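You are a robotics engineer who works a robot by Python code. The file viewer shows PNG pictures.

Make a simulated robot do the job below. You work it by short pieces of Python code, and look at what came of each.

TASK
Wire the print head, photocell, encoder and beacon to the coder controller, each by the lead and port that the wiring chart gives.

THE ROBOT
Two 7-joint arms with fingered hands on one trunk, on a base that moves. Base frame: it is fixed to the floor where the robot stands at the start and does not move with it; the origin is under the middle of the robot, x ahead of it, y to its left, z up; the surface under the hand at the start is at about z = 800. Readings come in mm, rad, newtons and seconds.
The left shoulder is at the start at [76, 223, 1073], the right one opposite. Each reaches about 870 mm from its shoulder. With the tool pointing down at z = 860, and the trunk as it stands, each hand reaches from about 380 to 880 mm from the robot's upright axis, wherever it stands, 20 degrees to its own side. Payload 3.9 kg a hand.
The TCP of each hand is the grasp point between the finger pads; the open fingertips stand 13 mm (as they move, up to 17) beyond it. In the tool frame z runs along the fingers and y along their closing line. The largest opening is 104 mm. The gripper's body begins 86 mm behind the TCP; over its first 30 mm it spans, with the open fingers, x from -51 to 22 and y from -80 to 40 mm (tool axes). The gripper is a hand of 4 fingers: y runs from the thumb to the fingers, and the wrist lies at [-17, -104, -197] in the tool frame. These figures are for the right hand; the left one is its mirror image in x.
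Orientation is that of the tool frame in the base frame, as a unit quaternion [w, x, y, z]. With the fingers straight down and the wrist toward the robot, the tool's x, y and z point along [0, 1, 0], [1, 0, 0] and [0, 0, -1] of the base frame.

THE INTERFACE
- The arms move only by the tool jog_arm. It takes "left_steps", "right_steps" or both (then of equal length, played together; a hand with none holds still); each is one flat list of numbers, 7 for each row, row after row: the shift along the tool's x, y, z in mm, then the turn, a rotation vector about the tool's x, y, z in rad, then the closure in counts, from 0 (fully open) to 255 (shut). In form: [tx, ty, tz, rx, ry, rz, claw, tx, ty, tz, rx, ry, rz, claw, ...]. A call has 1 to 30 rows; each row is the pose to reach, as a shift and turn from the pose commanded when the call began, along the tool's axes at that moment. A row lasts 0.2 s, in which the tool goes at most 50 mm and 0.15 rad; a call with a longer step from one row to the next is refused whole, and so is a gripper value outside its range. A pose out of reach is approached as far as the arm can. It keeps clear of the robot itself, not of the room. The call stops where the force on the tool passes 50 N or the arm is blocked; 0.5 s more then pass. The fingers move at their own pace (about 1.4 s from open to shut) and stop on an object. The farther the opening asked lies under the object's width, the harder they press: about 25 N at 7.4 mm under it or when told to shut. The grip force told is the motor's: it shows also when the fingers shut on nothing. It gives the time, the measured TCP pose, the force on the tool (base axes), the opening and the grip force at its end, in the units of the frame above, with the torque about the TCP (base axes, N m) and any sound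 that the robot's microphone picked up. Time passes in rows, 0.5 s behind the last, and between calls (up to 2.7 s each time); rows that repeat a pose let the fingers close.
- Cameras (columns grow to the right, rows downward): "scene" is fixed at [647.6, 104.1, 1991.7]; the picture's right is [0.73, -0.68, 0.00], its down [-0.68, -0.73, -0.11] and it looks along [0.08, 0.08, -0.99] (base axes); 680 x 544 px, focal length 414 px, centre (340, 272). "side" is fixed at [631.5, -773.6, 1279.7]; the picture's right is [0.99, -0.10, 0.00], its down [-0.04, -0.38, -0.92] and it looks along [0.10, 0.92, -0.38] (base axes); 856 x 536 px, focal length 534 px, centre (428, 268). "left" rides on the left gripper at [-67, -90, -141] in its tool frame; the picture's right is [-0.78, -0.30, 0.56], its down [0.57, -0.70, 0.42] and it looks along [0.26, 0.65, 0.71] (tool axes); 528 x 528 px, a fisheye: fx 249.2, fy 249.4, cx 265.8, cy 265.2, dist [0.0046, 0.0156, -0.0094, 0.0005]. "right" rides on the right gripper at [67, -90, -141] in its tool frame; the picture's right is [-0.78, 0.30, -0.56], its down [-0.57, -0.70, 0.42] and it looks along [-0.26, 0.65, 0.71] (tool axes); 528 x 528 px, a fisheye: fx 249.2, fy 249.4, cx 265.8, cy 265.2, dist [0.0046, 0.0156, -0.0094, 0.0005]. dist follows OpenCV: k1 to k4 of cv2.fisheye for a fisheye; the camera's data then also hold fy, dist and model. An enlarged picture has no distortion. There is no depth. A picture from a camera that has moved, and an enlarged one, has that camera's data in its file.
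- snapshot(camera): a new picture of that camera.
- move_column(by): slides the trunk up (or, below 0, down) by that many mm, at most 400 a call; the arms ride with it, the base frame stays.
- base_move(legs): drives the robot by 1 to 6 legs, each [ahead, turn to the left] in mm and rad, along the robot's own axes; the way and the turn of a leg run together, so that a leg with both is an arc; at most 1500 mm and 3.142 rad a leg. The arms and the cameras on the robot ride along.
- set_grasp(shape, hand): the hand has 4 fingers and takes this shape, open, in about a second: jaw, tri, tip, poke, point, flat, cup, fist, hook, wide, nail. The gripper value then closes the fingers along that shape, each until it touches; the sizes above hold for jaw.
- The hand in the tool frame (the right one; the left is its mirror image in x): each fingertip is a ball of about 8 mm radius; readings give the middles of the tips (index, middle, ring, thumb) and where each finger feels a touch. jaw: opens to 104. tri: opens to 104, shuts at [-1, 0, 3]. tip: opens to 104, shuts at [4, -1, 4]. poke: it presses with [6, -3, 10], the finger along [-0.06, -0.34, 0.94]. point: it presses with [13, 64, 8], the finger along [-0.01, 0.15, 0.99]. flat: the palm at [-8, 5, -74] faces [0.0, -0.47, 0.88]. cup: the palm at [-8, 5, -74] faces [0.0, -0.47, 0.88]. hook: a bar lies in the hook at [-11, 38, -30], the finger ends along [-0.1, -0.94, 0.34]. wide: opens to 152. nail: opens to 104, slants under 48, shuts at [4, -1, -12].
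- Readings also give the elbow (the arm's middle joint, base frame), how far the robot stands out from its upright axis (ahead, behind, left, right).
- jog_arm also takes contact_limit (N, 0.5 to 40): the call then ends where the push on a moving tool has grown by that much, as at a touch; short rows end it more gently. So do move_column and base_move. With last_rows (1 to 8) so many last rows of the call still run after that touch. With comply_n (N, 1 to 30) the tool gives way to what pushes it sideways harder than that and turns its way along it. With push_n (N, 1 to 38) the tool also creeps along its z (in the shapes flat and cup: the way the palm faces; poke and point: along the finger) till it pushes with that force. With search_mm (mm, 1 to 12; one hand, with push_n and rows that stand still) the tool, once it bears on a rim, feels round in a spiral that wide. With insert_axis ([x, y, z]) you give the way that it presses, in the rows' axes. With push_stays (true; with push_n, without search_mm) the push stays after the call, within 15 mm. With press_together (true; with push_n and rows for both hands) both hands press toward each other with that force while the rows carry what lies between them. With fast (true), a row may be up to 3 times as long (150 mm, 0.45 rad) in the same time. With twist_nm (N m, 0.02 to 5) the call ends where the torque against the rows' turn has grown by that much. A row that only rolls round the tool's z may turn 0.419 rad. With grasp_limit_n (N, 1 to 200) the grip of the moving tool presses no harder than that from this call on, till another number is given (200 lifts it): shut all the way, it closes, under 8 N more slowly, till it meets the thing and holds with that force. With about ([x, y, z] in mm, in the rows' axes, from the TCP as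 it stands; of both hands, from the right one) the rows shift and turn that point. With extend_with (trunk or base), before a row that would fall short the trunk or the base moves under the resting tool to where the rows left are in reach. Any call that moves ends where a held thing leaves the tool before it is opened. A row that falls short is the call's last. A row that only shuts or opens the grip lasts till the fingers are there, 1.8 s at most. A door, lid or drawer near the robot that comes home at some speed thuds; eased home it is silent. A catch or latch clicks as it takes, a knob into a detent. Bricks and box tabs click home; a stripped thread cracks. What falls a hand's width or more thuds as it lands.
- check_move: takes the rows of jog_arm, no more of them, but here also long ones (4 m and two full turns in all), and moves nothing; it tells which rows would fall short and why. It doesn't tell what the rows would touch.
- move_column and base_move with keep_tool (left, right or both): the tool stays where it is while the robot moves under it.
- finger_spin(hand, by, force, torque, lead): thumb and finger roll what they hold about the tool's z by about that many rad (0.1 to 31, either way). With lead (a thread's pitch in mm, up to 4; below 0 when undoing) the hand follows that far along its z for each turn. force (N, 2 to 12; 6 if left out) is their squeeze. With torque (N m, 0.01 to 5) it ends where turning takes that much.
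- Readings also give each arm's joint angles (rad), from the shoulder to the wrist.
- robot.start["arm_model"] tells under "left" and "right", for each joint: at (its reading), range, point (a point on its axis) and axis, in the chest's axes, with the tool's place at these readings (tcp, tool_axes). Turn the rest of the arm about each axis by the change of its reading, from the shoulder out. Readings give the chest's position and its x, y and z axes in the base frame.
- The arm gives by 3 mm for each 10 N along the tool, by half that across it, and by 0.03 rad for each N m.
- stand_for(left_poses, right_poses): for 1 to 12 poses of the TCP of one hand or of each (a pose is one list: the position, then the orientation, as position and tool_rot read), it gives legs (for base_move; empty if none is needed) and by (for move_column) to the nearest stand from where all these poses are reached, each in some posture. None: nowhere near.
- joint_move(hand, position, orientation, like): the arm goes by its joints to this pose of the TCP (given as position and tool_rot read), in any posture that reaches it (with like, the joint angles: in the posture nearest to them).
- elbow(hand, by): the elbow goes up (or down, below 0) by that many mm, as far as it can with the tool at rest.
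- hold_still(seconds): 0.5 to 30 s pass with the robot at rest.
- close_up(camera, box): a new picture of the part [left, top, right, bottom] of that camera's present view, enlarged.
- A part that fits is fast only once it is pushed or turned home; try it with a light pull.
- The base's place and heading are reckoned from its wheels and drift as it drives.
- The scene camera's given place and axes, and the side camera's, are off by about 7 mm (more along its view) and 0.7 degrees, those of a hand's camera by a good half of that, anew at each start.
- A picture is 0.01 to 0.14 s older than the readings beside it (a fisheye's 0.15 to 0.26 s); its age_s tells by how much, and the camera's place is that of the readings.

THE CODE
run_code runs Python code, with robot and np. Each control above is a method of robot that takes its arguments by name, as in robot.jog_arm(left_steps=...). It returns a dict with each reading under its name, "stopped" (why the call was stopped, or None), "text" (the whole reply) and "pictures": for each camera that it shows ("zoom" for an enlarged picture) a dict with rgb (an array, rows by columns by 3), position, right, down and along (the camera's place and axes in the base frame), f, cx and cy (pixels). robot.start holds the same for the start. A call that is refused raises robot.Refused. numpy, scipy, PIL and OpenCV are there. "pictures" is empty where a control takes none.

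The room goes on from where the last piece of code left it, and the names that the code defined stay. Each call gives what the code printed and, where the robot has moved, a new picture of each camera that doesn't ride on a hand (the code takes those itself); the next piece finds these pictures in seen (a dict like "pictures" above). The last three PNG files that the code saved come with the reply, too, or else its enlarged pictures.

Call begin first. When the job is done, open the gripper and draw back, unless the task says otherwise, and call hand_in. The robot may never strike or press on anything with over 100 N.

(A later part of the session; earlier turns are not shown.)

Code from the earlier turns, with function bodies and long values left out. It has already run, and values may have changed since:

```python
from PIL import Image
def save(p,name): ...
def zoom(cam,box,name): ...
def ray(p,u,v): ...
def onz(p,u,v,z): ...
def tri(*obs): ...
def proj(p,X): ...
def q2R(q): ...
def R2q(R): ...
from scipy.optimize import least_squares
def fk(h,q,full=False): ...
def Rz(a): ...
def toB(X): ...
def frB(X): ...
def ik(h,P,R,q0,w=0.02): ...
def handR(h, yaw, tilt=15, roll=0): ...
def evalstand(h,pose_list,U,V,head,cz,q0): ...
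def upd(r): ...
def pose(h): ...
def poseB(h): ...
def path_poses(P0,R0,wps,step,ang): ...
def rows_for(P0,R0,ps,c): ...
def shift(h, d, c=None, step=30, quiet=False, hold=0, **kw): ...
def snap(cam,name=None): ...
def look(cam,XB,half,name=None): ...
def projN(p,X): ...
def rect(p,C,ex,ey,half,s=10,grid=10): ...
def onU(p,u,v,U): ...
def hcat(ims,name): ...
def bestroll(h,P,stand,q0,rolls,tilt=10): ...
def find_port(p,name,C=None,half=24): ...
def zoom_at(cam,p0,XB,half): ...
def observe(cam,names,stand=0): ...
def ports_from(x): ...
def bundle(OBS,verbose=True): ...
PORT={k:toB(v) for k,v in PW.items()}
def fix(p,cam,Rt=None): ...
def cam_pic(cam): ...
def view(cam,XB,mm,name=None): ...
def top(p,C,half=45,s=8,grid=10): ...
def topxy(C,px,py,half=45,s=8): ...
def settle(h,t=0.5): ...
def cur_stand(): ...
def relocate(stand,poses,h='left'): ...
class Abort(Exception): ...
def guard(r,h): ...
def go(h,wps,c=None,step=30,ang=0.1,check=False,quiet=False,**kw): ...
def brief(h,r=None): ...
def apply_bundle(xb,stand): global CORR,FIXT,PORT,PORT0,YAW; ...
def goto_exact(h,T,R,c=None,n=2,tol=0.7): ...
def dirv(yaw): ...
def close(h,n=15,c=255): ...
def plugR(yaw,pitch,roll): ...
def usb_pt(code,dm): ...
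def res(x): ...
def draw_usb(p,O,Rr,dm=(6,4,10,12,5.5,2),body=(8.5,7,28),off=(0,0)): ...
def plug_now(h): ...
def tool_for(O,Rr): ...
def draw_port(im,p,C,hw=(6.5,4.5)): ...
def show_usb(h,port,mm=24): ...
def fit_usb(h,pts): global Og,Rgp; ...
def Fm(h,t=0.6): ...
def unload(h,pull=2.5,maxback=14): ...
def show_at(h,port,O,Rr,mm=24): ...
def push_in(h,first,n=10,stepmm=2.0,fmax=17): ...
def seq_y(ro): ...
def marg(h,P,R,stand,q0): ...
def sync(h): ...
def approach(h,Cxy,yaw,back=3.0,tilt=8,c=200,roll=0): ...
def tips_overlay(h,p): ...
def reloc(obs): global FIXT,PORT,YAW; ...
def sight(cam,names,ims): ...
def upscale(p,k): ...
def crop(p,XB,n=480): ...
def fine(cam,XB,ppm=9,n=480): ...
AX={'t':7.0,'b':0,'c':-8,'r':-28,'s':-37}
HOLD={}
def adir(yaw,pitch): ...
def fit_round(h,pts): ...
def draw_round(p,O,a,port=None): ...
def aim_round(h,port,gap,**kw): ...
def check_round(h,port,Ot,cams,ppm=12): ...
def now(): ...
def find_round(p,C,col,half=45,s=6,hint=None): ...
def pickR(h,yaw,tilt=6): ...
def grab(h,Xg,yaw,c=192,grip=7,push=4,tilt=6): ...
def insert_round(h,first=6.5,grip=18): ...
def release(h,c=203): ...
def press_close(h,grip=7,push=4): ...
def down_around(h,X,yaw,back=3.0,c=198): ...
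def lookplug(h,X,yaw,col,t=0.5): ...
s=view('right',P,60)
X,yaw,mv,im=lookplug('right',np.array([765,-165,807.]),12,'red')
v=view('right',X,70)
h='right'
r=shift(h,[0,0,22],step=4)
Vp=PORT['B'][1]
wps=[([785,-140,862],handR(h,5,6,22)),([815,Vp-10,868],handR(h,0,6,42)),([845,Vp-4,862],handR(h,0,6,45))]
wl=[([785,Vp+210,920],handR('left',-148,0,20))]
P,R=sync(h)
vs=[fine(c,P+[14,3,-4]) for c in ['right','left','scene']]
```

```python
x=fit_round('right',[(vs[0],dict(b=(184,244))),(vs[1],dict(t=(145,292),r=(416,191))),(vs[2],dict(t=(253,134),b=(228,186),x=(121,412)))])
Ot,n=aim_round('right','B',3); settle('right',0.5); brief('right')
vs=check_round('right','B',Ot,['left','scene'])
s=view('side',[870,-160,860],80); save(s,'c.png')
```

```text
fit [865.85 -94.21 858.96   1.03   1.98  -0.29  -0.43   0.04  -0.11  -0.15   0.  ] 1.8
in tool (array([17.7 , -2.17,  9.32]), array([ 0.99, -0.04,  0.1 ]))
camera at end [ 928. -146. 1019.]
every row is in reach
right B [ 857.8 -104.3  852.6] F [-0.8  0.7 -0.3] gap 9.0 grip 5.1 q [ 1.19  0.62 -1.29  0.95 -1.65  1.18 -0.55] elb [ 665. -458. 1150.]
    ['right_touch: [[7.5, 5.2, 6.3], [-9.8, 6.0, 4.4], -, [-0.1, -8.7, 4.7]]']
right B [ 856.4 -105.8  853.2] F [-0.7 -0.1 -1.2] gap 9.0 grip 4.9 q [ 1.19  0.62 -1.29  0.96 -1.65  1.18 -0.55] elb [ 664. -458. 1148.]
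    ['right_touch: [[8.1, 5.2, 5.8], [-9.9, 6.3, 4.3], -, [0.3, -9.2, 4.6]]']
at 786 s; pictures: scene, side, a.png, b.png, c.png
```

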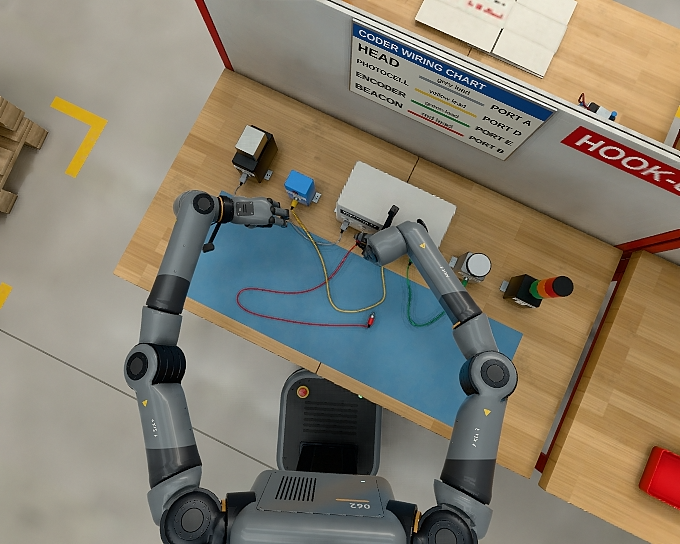

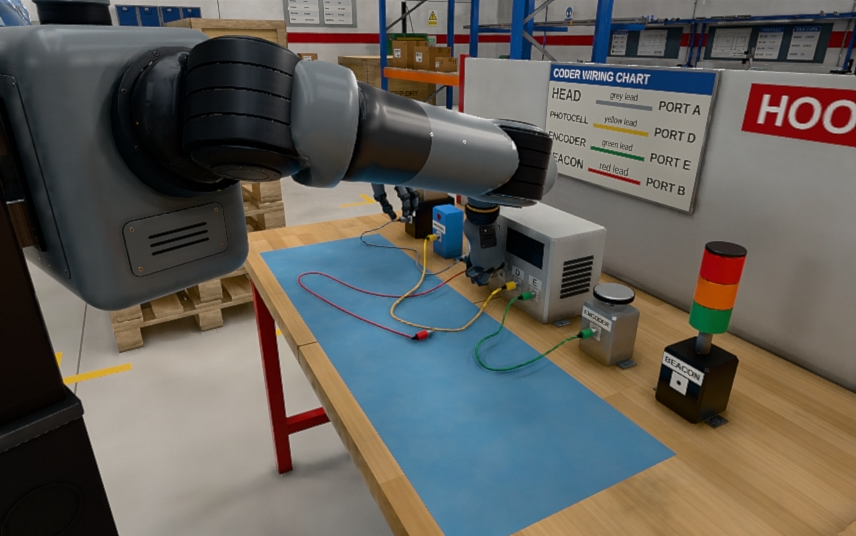

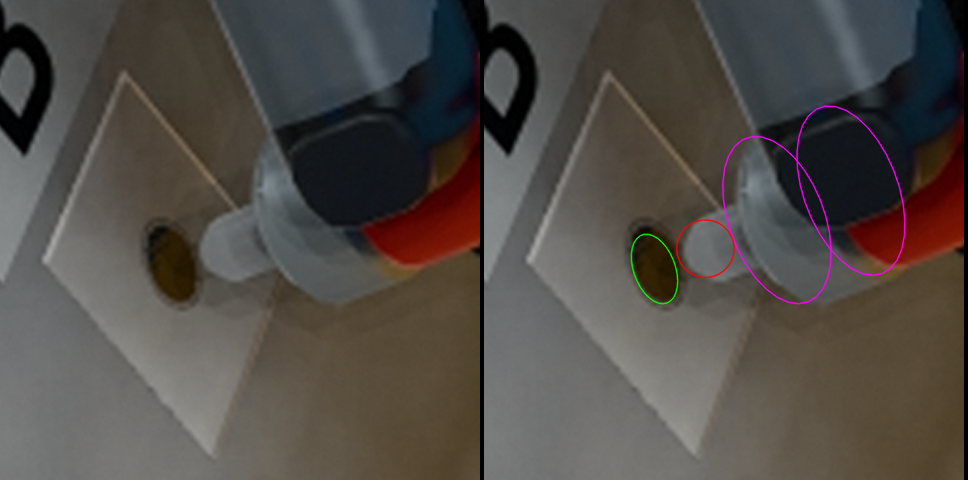

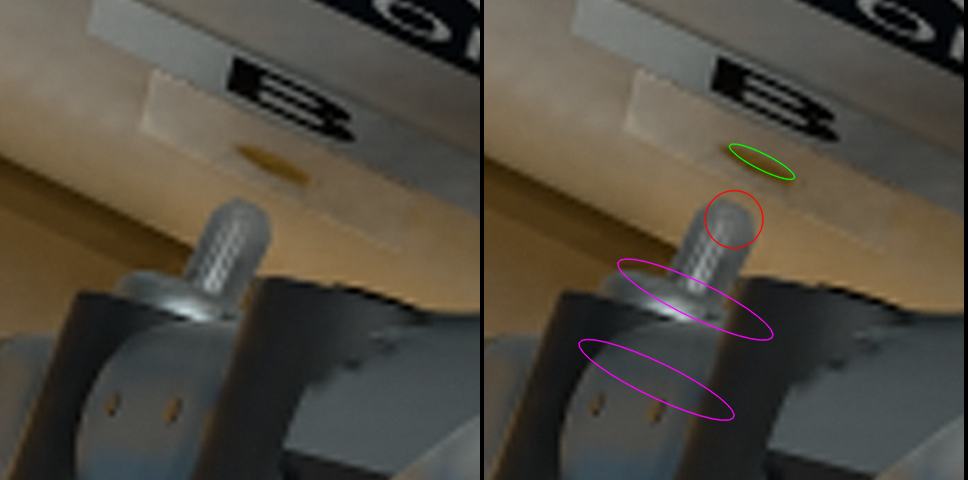

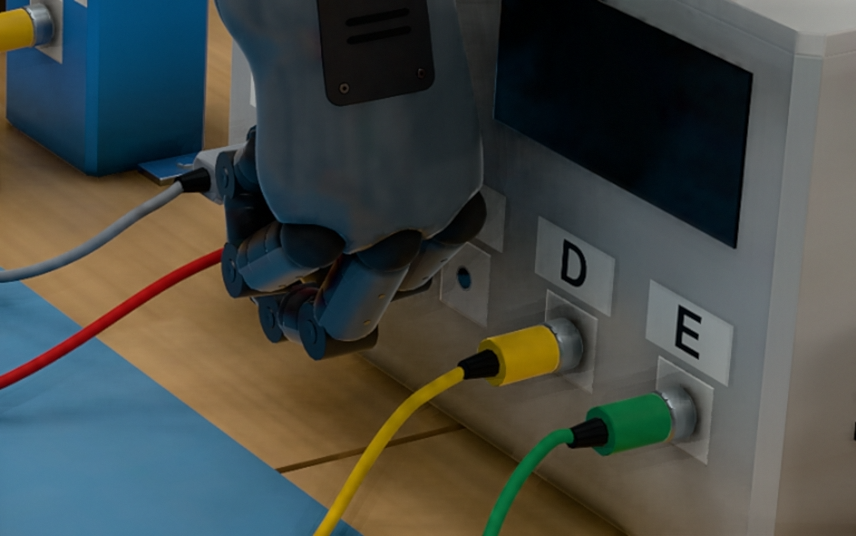

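```python
shift('right',[0,-0.5,0],quiet=True)
ok=insert_round('right',first=7.2); print(ok); brief('right')
vs=check_round('right','B',PORT['B'],['left','scene'])
```

```text
right B [ 862.8 -105.   853.1] F [-4.3  0.3 -0.4] gap 9.9 grip 6.8 q [ 1.19  0.61 -1.29  0.92 -1.64  1.18 -0.58] elb [ 663. -453. 1148.]
    ['right_touch: [[8.6, 5.1, 5.5], [-9.3, 6.5, 4.6], -, [0.4, -8.5, 5.1]]']
right B [ 863.  -105.1  853.3] F [-3.7 -0.6  0.6] gap 6.9 grip 17.9 q [ 1.19  0.61 -1.29  0.92 -1.64  1.18 -0.58] elb [ 663. -453. 1148.]
    ['right_touch: [[8.1, 4.0, 5.6], [-10.1, 5.8, 5.3], -, [-0.1, -8.1, 5.2]]']
0 [ 863.9 -105.8  852.4] [-6.1 -1.3  0.9] 17.5 6.9 []
1 [ 865.1 -105.9  852.7] [-6.3 -0.8  0. ] 17.8 6.8 []
2 [ 866.7 -106.   853.2] [-8.  -1.2  0.2] 17.7 6.8 []
3 [ 867.5 -104.9  852.1] [-10.6  -2.2   0.8] 17.9 6.7 []
4 [ 868.1 -106.   852.8] [-12.9  -1.4   1. ] 18.3 6.7 []
5 [ 871.5 -105.7  852.6] [-9.2 -0.4  1.6] 18.7 6.7 ['heard: snap']
right B [ 871.9 -105.7  852.9] F [-11.8  -2.    1.8] gap 6.7 grip 18.1 q [ 1.2   0.58 -1.29  0.85 -1.63  1.18 -0.62] elb [ 662. -447. 1150.]
    ['right_touch: [[6.8, 4.1, 5.5], [-11.9, 4.8, 5.0], -, [-1.8, -8.9, 5.1]]']
right B [ 872.4 -104.9  853.7] F [-15.6  -1.8   0.3] gap 6.8 grip 17.6 q [ 1.2   0.58 -1.28  0.85 -1.63  1.18 -0.63] elb [ 662. -447. 1150.]
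    ['right_touch: [[6.8, 3.9, 5.1], [-12.5, 4.9, 5.4], -, [-1.5, -9.3, 5.4]]']
True
right B [ 872.4 -104.9  853.7] F [-15.6  -1.8   0.3] gap 6.8 grip 17.6 q [ 1.2   0.58 -1.28  0.85 -1.63  1.18 -0.63] elb [ 662. -447. 1150.]
    ['right_touch: [[6.8, 3.9, 5.1], [-12.5, 4.9, 5.4], -, [-1.5, -9.3, 5.4]]']
at 796 s; pictures: scene, side, a.png, b.png
```

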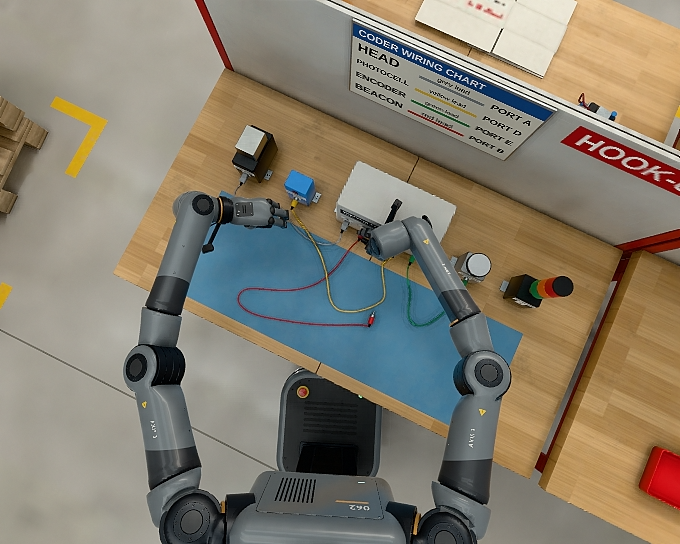

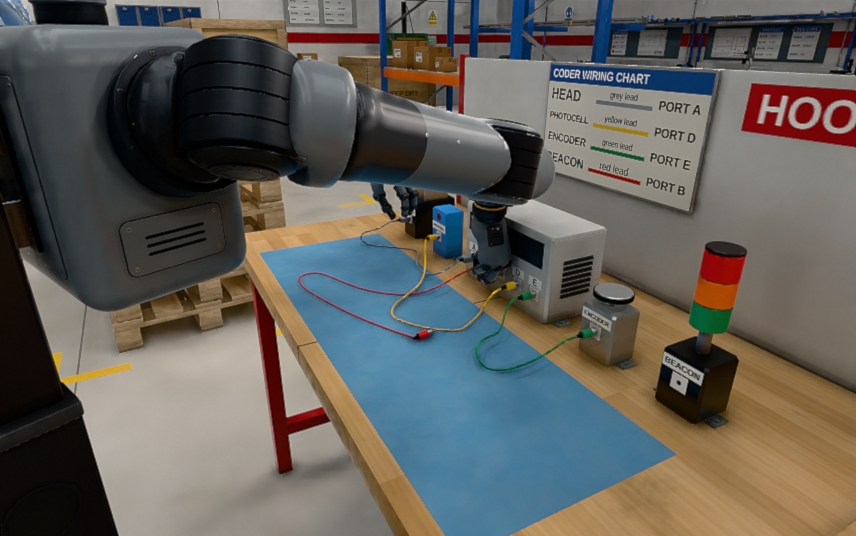

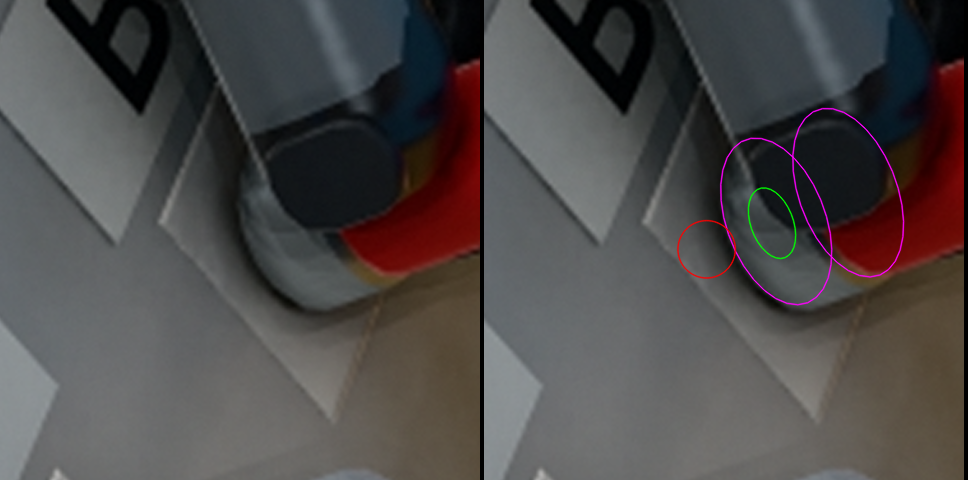

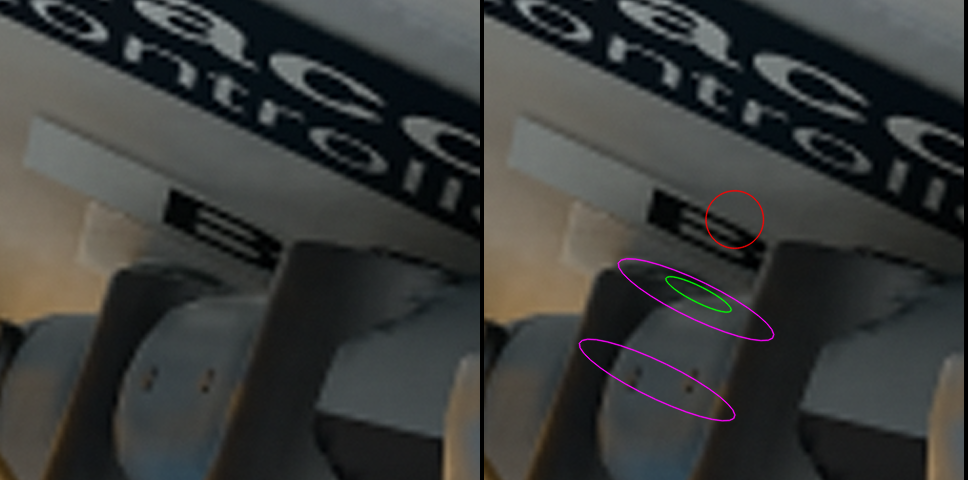

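```python
release('right')
wr=[([760,-200,960],handR('right',5,6,30)),([660,-240,920],pickR('right',5))]
assert go('right',wr,check=True); go('right',wr,step=20)
s=view('side',[880,-140,849],110); save(s,'b.png')
X,yaw,mv,im=lookplug('right',np.array([672,-229,807.]),0,'red'); print(mv)
v=view('right',X,70); hcat([im,top(v,X,45,6)],'a.png')
```

```text
back 0 F [-14.9  -2.4   0.4] []
  back 3.0 F [-11.1  -1.    1.8] []
  back 6.0 F [-6.7 -0.4  1.6] []
  back 8.8 F [-1.6  0.5  2.3] []
  back 10.0 F [1.2 0.9 3.2] []
  back 10.7 F [1.2 0.8 2.7] []
  back 11.4 F [3.2 1.3 2.3] []
right B [ 868.3 -106.8  852.2] F [ 0.3 -0.8  0.6] gap 21.8 grip 0.1 q [ 1.2   0.6  -1.29  0.89 -1.64  1.18 -0.6 ] elb [ 664. -447. 1150.]
right B [ 865.2 -127.6  871.5] F [0.4 0.2 0.3] gap 21.8 grip 0.0 q [ 1.19  0.7  -1.28  1.03 -1.63  1.2  -0.56] elb [ 668. -479. 1159.]
right B [ 835.5 -127.   931.8] F [-0.2 -0.3 -0.5] gap 21.8 grip 0.1 q [ 1.25  0.82 -1.26  1.25 -1.62  1.29 -0.43] elb [ 671. -503. 1190.]
every row is in reach
right B [ 659.7 -235.8  919. ] F [ 0.5 -0.2 -0.3] gap 21.8 grip 0.0 q [ 1.54  0.66 -1.68  1.64 -1.6   1.86  0.04] elb [ 674. -436. 1245.]
plug [ 691.8 -229.7  807. ] 8.4 size 14.7 20.3 t 818.5
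plug [ 691.7 -229.7  807. ] 8.3 size 14.7 20.4 t 819.0
0.10838981454195673
at 819 s; pictures: scene, side, b.png, a.png
```

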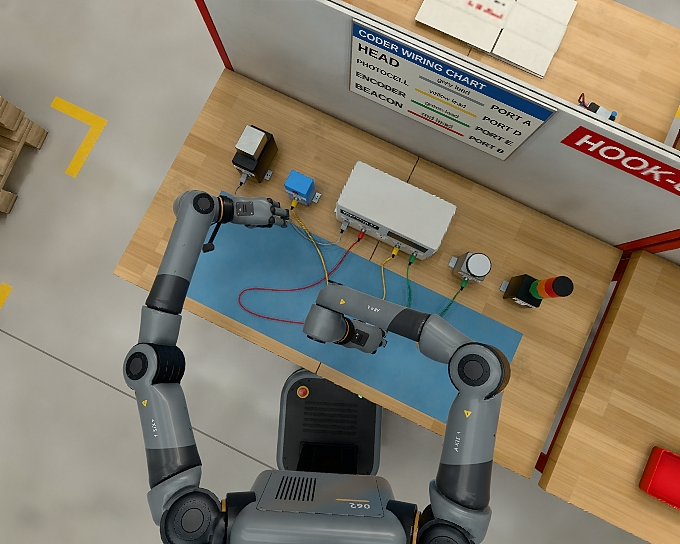

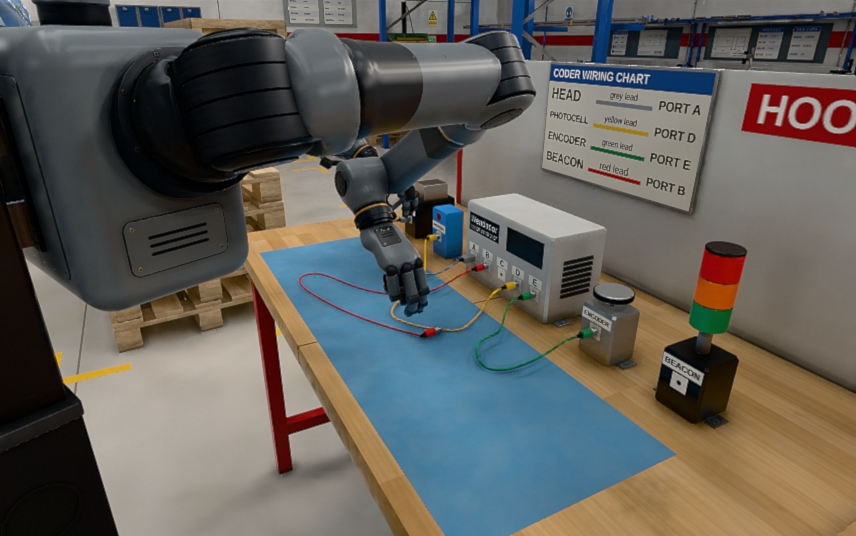

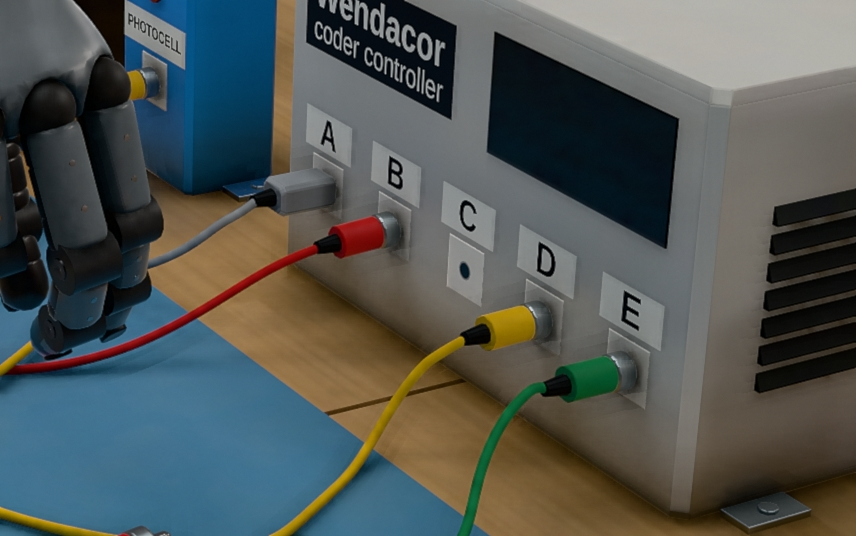

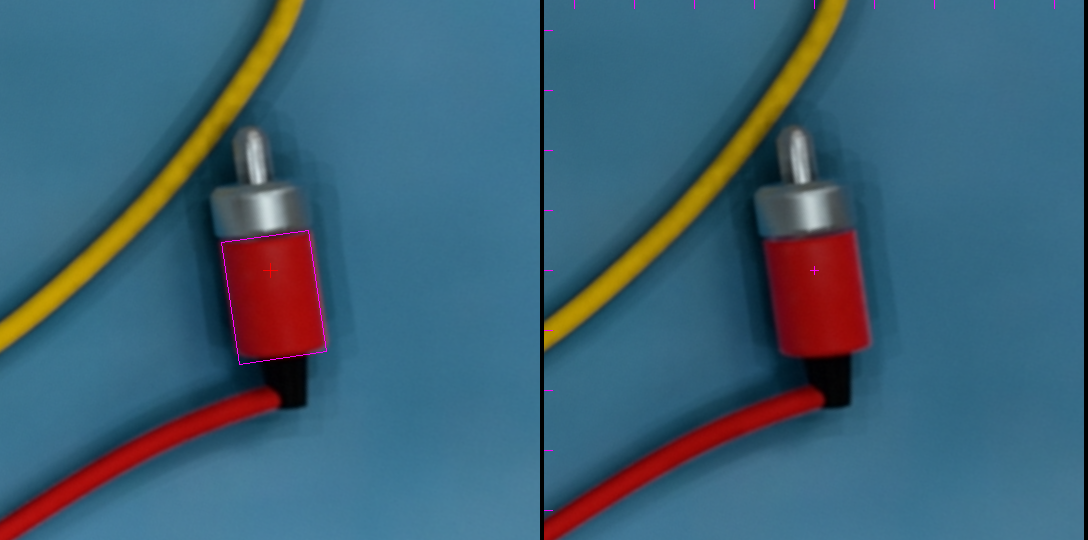

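```python
h='right'
im2=down_around(h,X,yaw,back=3); Image.fromarray(im2).save('a.png'); press_close(h)
r=shift(h,[-4,0,18],step=4); guard(r,h); assert r['right_finger_gap']>6
wps=[([650,-300,836],handR(h,0,6,5)),([640,-420,842],handR(h,-5,6,15)),([700,-540,855],handR(h,-5,6,35))]
assert go(h,wps,check=True); go(h,wps,step=14,ang=0.06)
s=view('scene',[700,-280,807],400); Image.fromarray(top(s,[720,-260,804],380,1.1)).save('b.png')
```

```text
right B [ 686.8 -231.   813.7] F [1.  0.  1.3] gap 23.3 grip 0.0 q [ 1.49  0.49 -1.89  1.4  -1.65  1.62 -0.06] elb [ 663. -398. 1208.]
    ["stopped in row 9 (right hand): the force on the tool changed by as much as was asked; the commanded pose now lies on the row's line, as far along as the tool got", 'right_touch: [-, -, -, [-6.2, -23.2, 12.2]]']
err [0.7 0.2 7.1]
right B [ 687.4 -230.   813.7] F [1.  0.7 4.3] gap 23.8 grip 0.1 q [ 1.49  0.49 -1.89  1.4  -1.65  1.62 -0.06] elb [ 663. -399. 1208.]
    ['right_touch: [-, -, -, [-5.4, -22.3, 11.7]]']
right B [ 687.1 -232.1  813.5] F [ 0.3 -1.   2.9] gap 11.1 grip 6.8 q [ 1.49  0.5  -1.89  1.4  -1.65  1.62 -0.06] elb [ 663. -399. 1208.]
    ['right_touch: [[8.8, 7.8, 5.9], [-12.5, 7.2, 9.1], -, [-1.1, -7.3, 3.4]]']
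[[7.6, 14.1, 3.9], [-11.5, 11.3, 3.6], [-30.2, -6.9, -54.8], [0.0, -13.6, 2.8]] 826.7
right B [ 684.1 -232.5  829.3] F [ 0.9 -0.   0.3] gap 8.9 grip 6.9 q [ 1.52  0.52 -1.88  1.45 -1.63  1.64 -0.04] elb [ 669. -402. 1216.]
    ['right_touch: [[7.3, 8.0, 5.4], [-11.1, 5.6, 5.3], -, [-0.8, -6.7, 5.4]]']
every row is in reach
right B [ 699.7 -539.2  853.3] F [ 0.5 -0.1 -0.3] gap 8.1 grip 7.0 q [ 1.36  2.   -2.06  2.08 -1.69  0.81 -0.68] elb [ 479. -741. 1304.]
    ['right_touch: [[8.0, 6.7, 6.2], [-10.6, 6.3, 5.0], -, [-1.7, -7.2, 5.7]]']
at 834 s; pictures: scene, side, a.png, b.png
```

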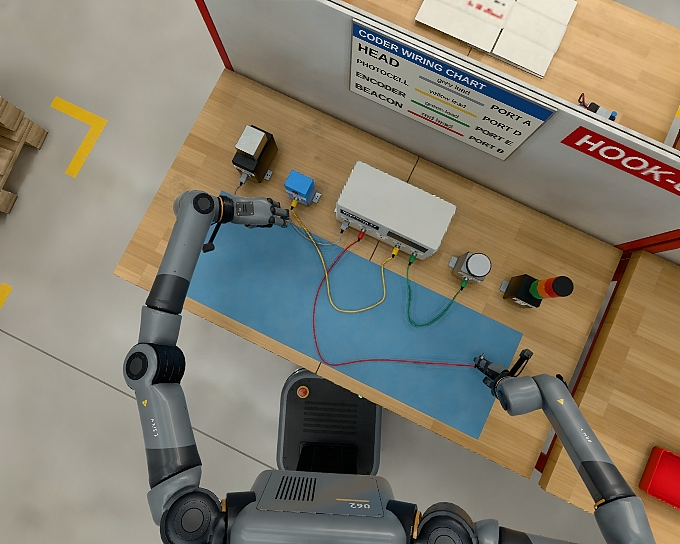

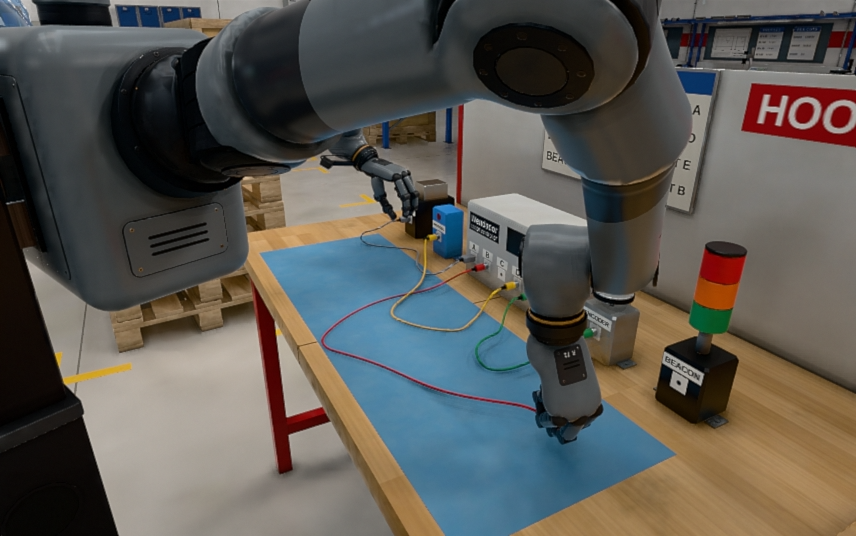

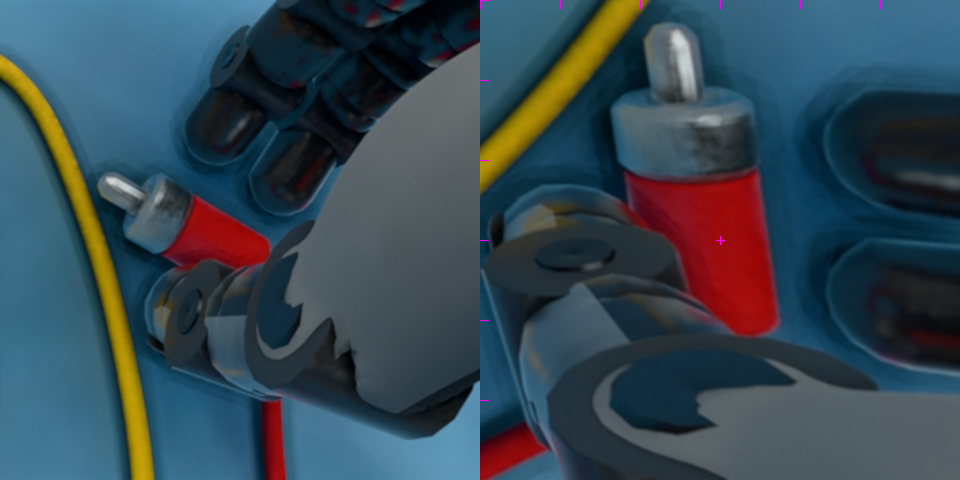

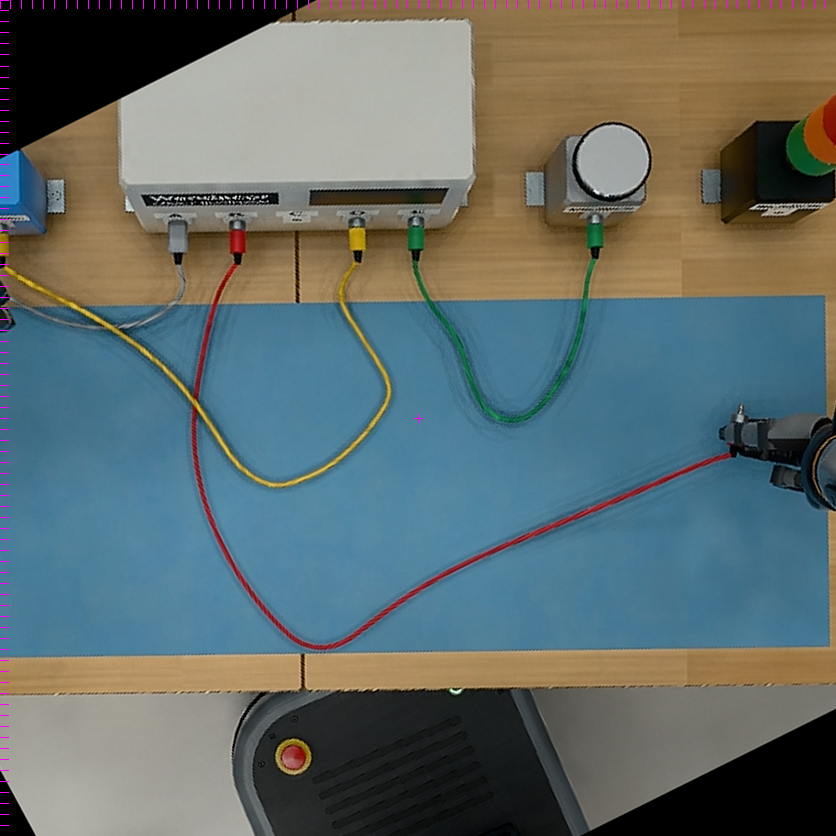

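```python
h='right'; Vp=PORT['bea'][1]
wps=[([790,Vp-4,862],handR(h,0,6,52)),([845,Vp-4,860],handR(h,0,6,55))]
assert go(h,wps,check=True); go(h,wps,step=10,ang=0.06)
wl=[([730,50,960],handR('left',-148,0,20)),([730,-250,960],handR('left',-148,0,20)),([785,Vp+210,925],handR('left',-148,0,20))]
assert go('left',wl,check=True); go('left',wl,step=25)
settle(h,0.6); P,R=sync(h); brief(h)
vs=[fine(c,P+[14,3,-4]) for c in ['right','left','scene']]
for p,nm in zip(vs,'abc'): save(p,nm+'.png')
```

```text
every row is in reach
right B [ 846.6 -576.8  861.5] F [ 0.1  0.6 -1.1] gap 10.3 grip 7.0 q [ 1.23  1.74 -2.1   1.44 -0.56  0.71 -1.81] elb [ 547. -715. 1277.]
    ['right_touch: [[8.0, 7.2, 5.1], [-10.5, 5.2, 5.1], -, [-1.1, -7.3, 5.0]]']
every row is in reach
left B [ 783.6 -363.3  924. ] F [0.4 1.2 0. ] gap 23.7 grip 0.0 q [ 1.18  0.29 -1.35  1.51  1.17 -0.46  0.04] elb [ 456.   30. 1117.]
right B [ 847.2 -576.4  860.7] F [-0.2 -0.1  0. ] gap 11.2 grip 6.6 q [ 1.22  1.74 -2.1   1.44 -0.56  0.71 -1.81] elb [ 544. -717. 1276.]
    ['right_touch: [[8.1, 7.2, 4.6], [-11.1, 5.0, 6.3], -, [-1.0, -8.0, 5.4]]']
at 845 s; pictures: scene, side, a.png, b.png, c.png
```

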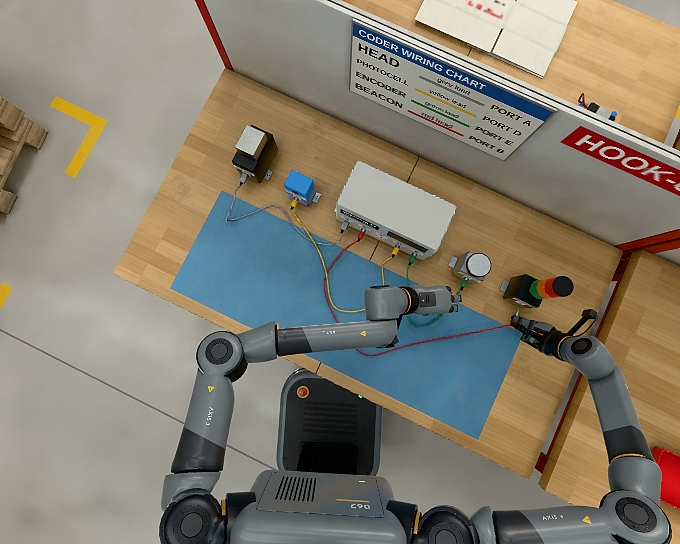

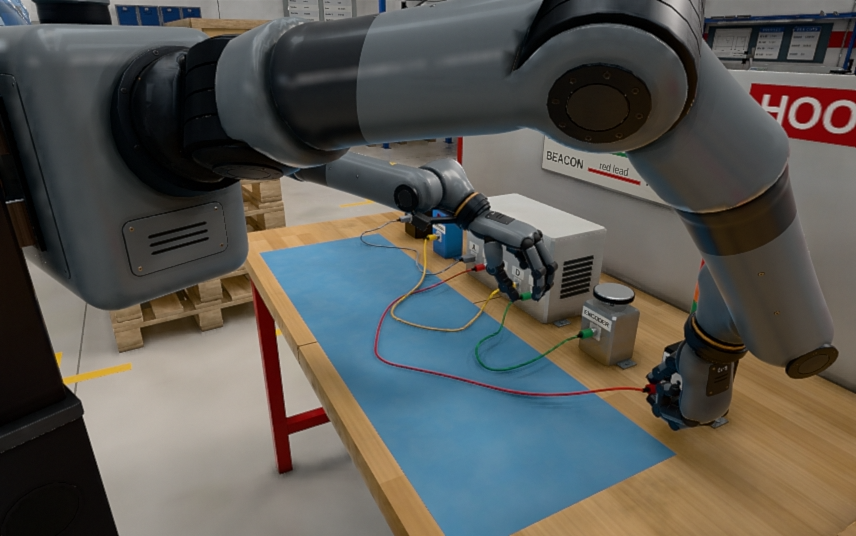

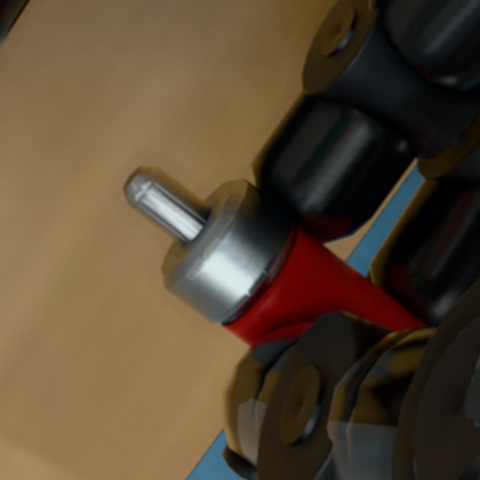

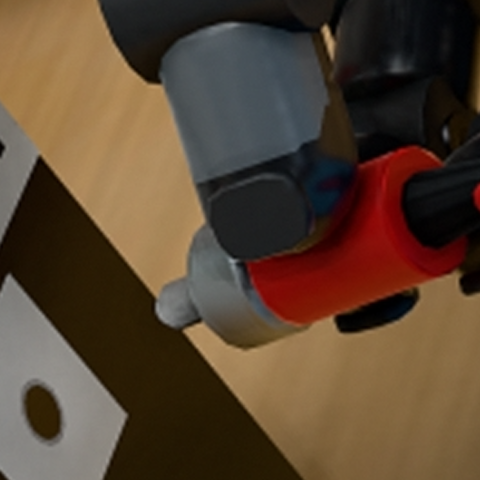

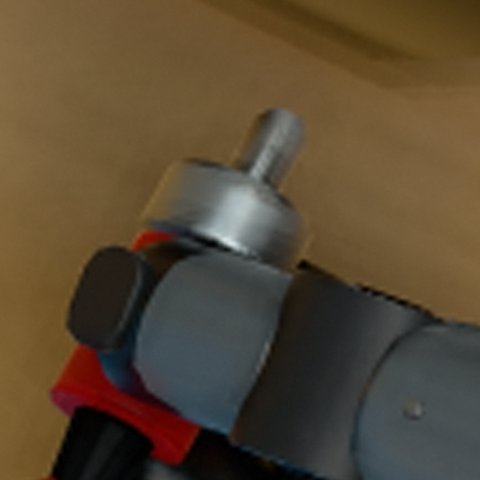

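```python
x=fit_round('right',[(vs[0],dict(t=(146,190),b=(196,229))),(vs[1],dict(t=(178,305),r=(424,211))),(vs[2],dict(t=(281,131),b=(253,180),x=(120,425)))])
hcat([draw_round(p,x[:3],adir(x[3],x[4]),'bea') for p in vs[:2]],'d.png')
Ot,n=aim_round('right','bea',3); settle('right',0.5); brief('right')
vs=check_round('right','bea',Ot,['left','scene','right'])
```

```text
fit [ 866.8  -572.87  853.02   -5.12   -2.32   -0.08    2.52    0.64    0.37    0.76   -0.37] 15.4
in tool (array([18.76,  4.24,  9.27]), array([0.99, 0.08, 0.05]))
camera at end [ 929. -641. 1016.]
every row is in reach
right B [ 863.5 -579.3  856.6] F [-0.4 -0.4 -0.1] gap 11.1 grip 7.1 q [ 1.18  1.67 -2.07  1.34 -0.49  0.74 -1.97] elb [ 558. -707. 1266.]
    ['right_touch: [[8.4, 7.2, 5.4], [-10.9, 4.3, 5.4], -, [-1.1, -8.6, 5.3]]']
right B [ 863.5 -579.1  856.8] F [ 0.4  0.1 -0.1] gap 11.1 grip 6.7 q [ 1.18  1.68 -2.07  1.35 -0.49  0.74 -1.97] elb [ 558. -707. 1266.]
    ['right_touch: [[8.1, 7.8, 5.4], [-10.6, 3.9, 4.7], -, [-1.2, -7.7, 5.2]]']
at 847 s; pictures: scene, side, a.png, b.png, c.png
```

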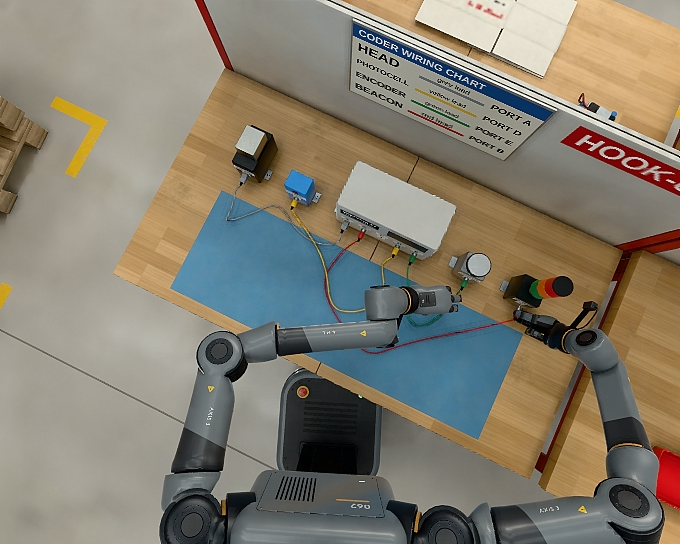

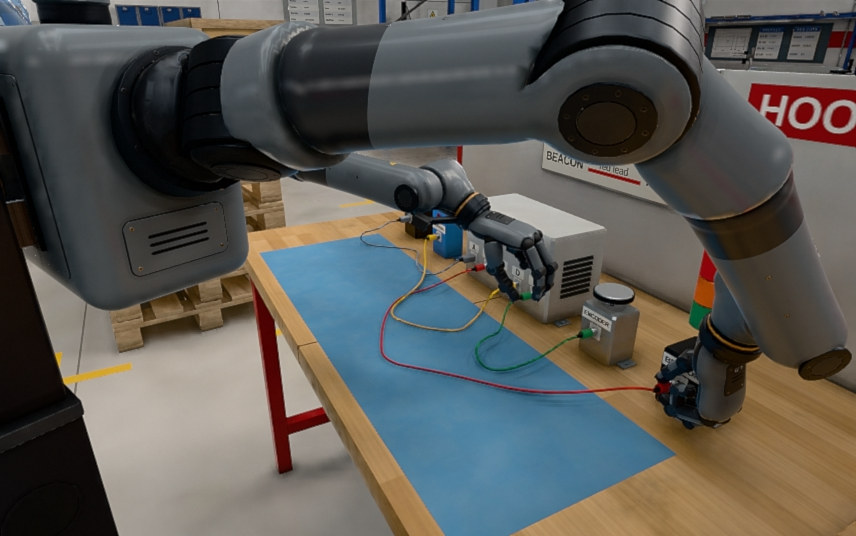

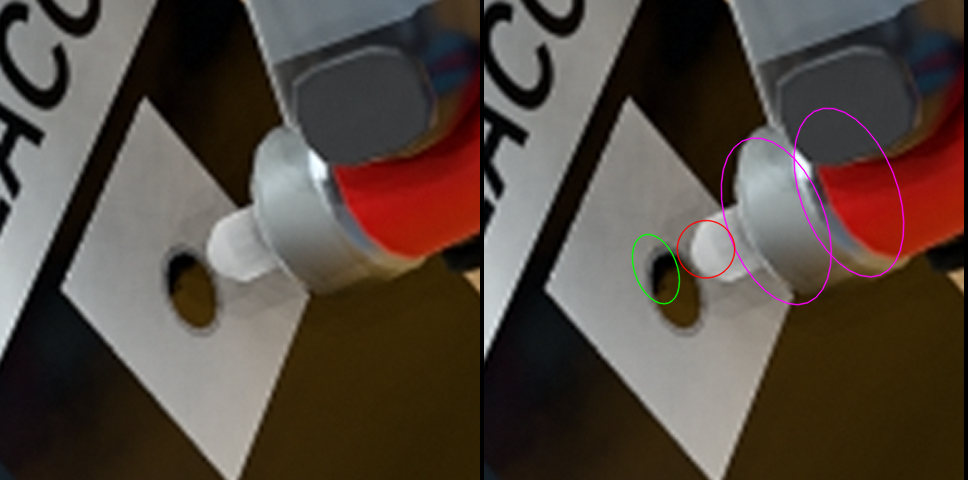

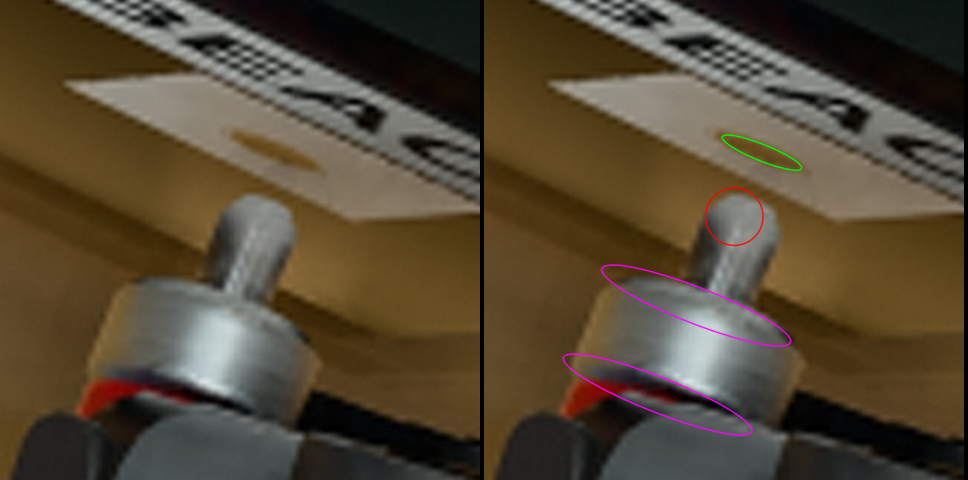

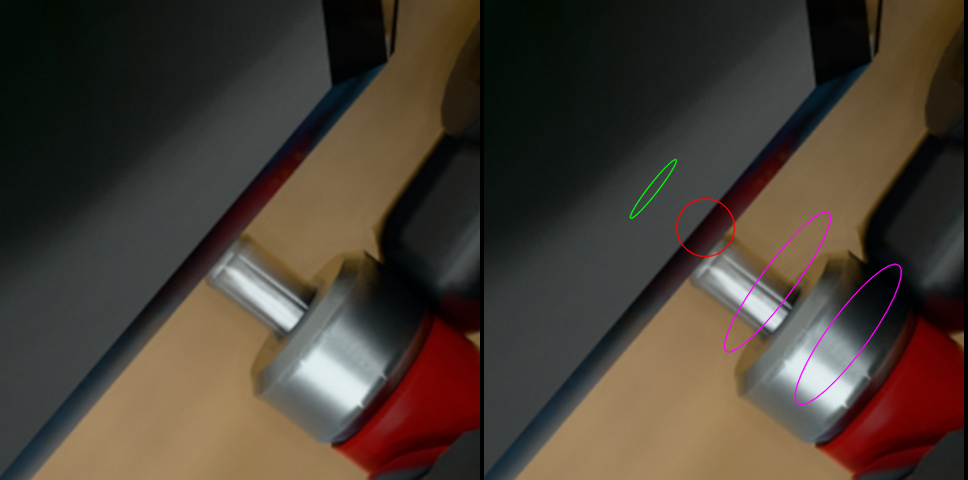

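```python
Cc=Ot+[-8,0,0]
vs=[fine(c,Cc,11,720) for c in ['left','scene','right']]
for p,nm in zip(vs,'abc'): save(p,nm+'.png')
for p in vs: print([proj(p,frB(X_)).round(1) for X_ in [PORT['bea'],Ot+n*7,Ot,Ot-n*28]])
```

```text
[array([186.2, 429. ]), array([231.3, 411.1]), array([290.8, 387.5]), array([543.2, 287.5])]
[array([456.9, 140.3]), array([431.6, 198.7]), array([398.8, 274.7]), array([267.2, 579.3])]
[array([179.9, 224.8]), array([228.5, 261. ]), array([290.8, 307.3]), array([531.5, 486.6])]
at 847 s; pictures: a.png, b.png, c.png
```

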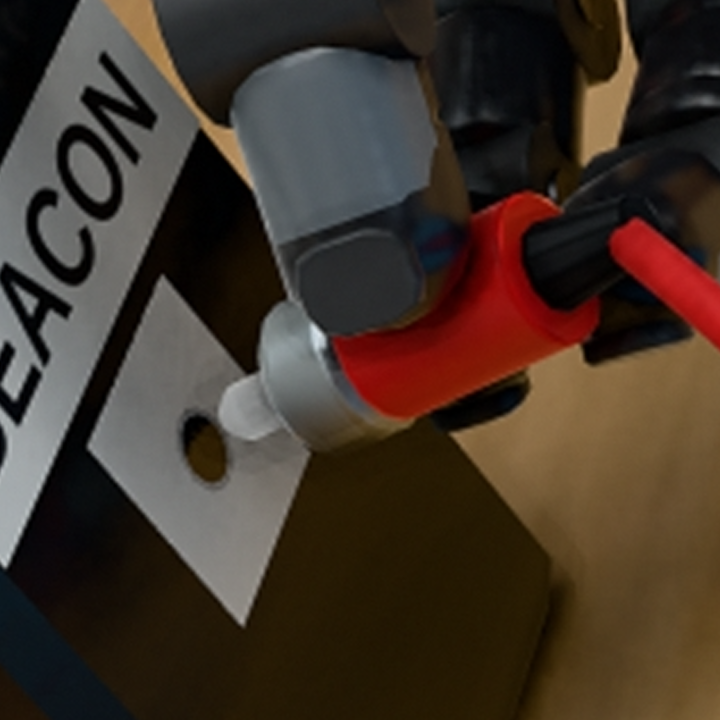

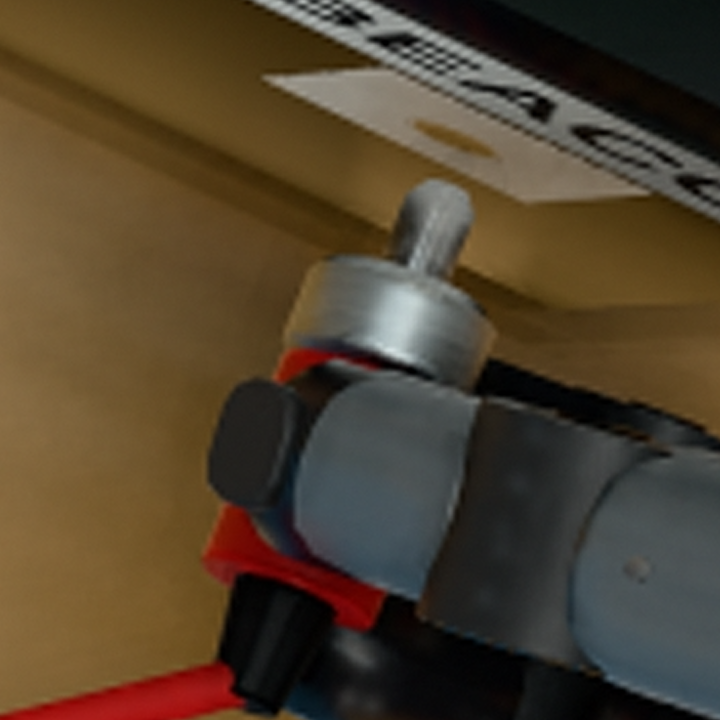

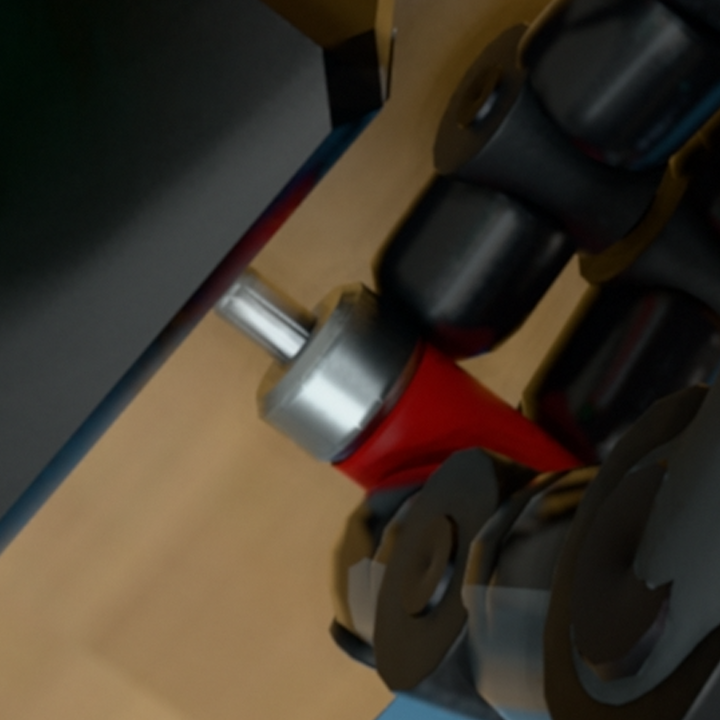

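```python
def rel_fit(port,obs):
    def res(x):
        a=adir(x[3],x[4]); out=[]
        for p,hole,d in obs:
            off=np.array(hole)-proj(p,frB(PORT[port]))
            for c,uv in d.items(): out+=list(proj(p,frB(x[:3]+a*AX[c]))+off-uv)
        return out
    s=least_squares(res,np.r_[Ot,0,0]); print('rel',(s.x[:3]-Ot).round(2),s.x[3:].round(2),s.fun.round(1)); return s.x
x=rel_fit('bea',[(vs[0],(204,449),dict(t=(247,409),r=(551,266))),(vs[1],(455,138),dict(t=(441,212),r=(290,598)))])
P,R=sync('right'); print(P, poseB('right')[0])
HOLD['right']=(R.T@(x[:3]-P),R.T@adir(x[3],x[4])); print(HOLD['right'])
Ot,n=aim_round('right','bea',3); settle('right',0.5); brief('right')
vs=[fine(c,Cc,11,720) for c in ['left','scene']]
for p,nm in zip(vs,'abc'): save(p,nm+'.png')
for p in vs: print([proj(p,frB(X_)).round(1) for X_ in [PORT['bea'],Ot+n*7,Ot,Ot-n*28]])
```

```text
rel [-1.22 -0.62  2.38] [ 1.82 -2.51] [ 0.7 -1.2  1.1 -0.7 -0.8 -0.2  0.3 -2.1]
[ 863.8  -577.42  856.51] [ 863.8  -577.42  856.51]
(array([18.62,  2.88,  7.94]), array([0.99, 0.11, 0.09]))
camera at end [ 922. -641. 1015.]
every row is in reach
right B [ 864.4 -577.1  852.9] F [-0.5  0.4 -0.1] gap 11.1 grip 7.1 q [ 1.16  1.69 -2.06  1.38 -0.47  0.67 -1.98] elb [ 554. -711. 1263.]
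    ['right_touch: [[7.8, 6.4, 5.2], [-11.3, 4.9, 4.4], -, [-0.6, -8.2, 4.7]]']
right B [ 864.3 -577.   852.9] F [0.6 0.1 0.2] gap 9.6 grip 6.9 q [ 1.16  1.69 -2.06  1.38 -0.47  0.67 -1.98] elb [ 554. -711. 1263.]
    ['right_touch: [[8.7, 6.8, 5.0], [-10.9, 5.3, 5.8], -, [-1.1, -8.1, 6.7]]']
[array([187. , 428.5]), array([232. , 410.6]), array([291.6, 387. ]), array([543.9, 287. ])]
[array([456.9, 140.3]), array([431.6, 198.7]), array([398.8, 274.7]), array([267.2, 579.3])]
at 848 s; pictures: scene, side, a.png, b.png
```

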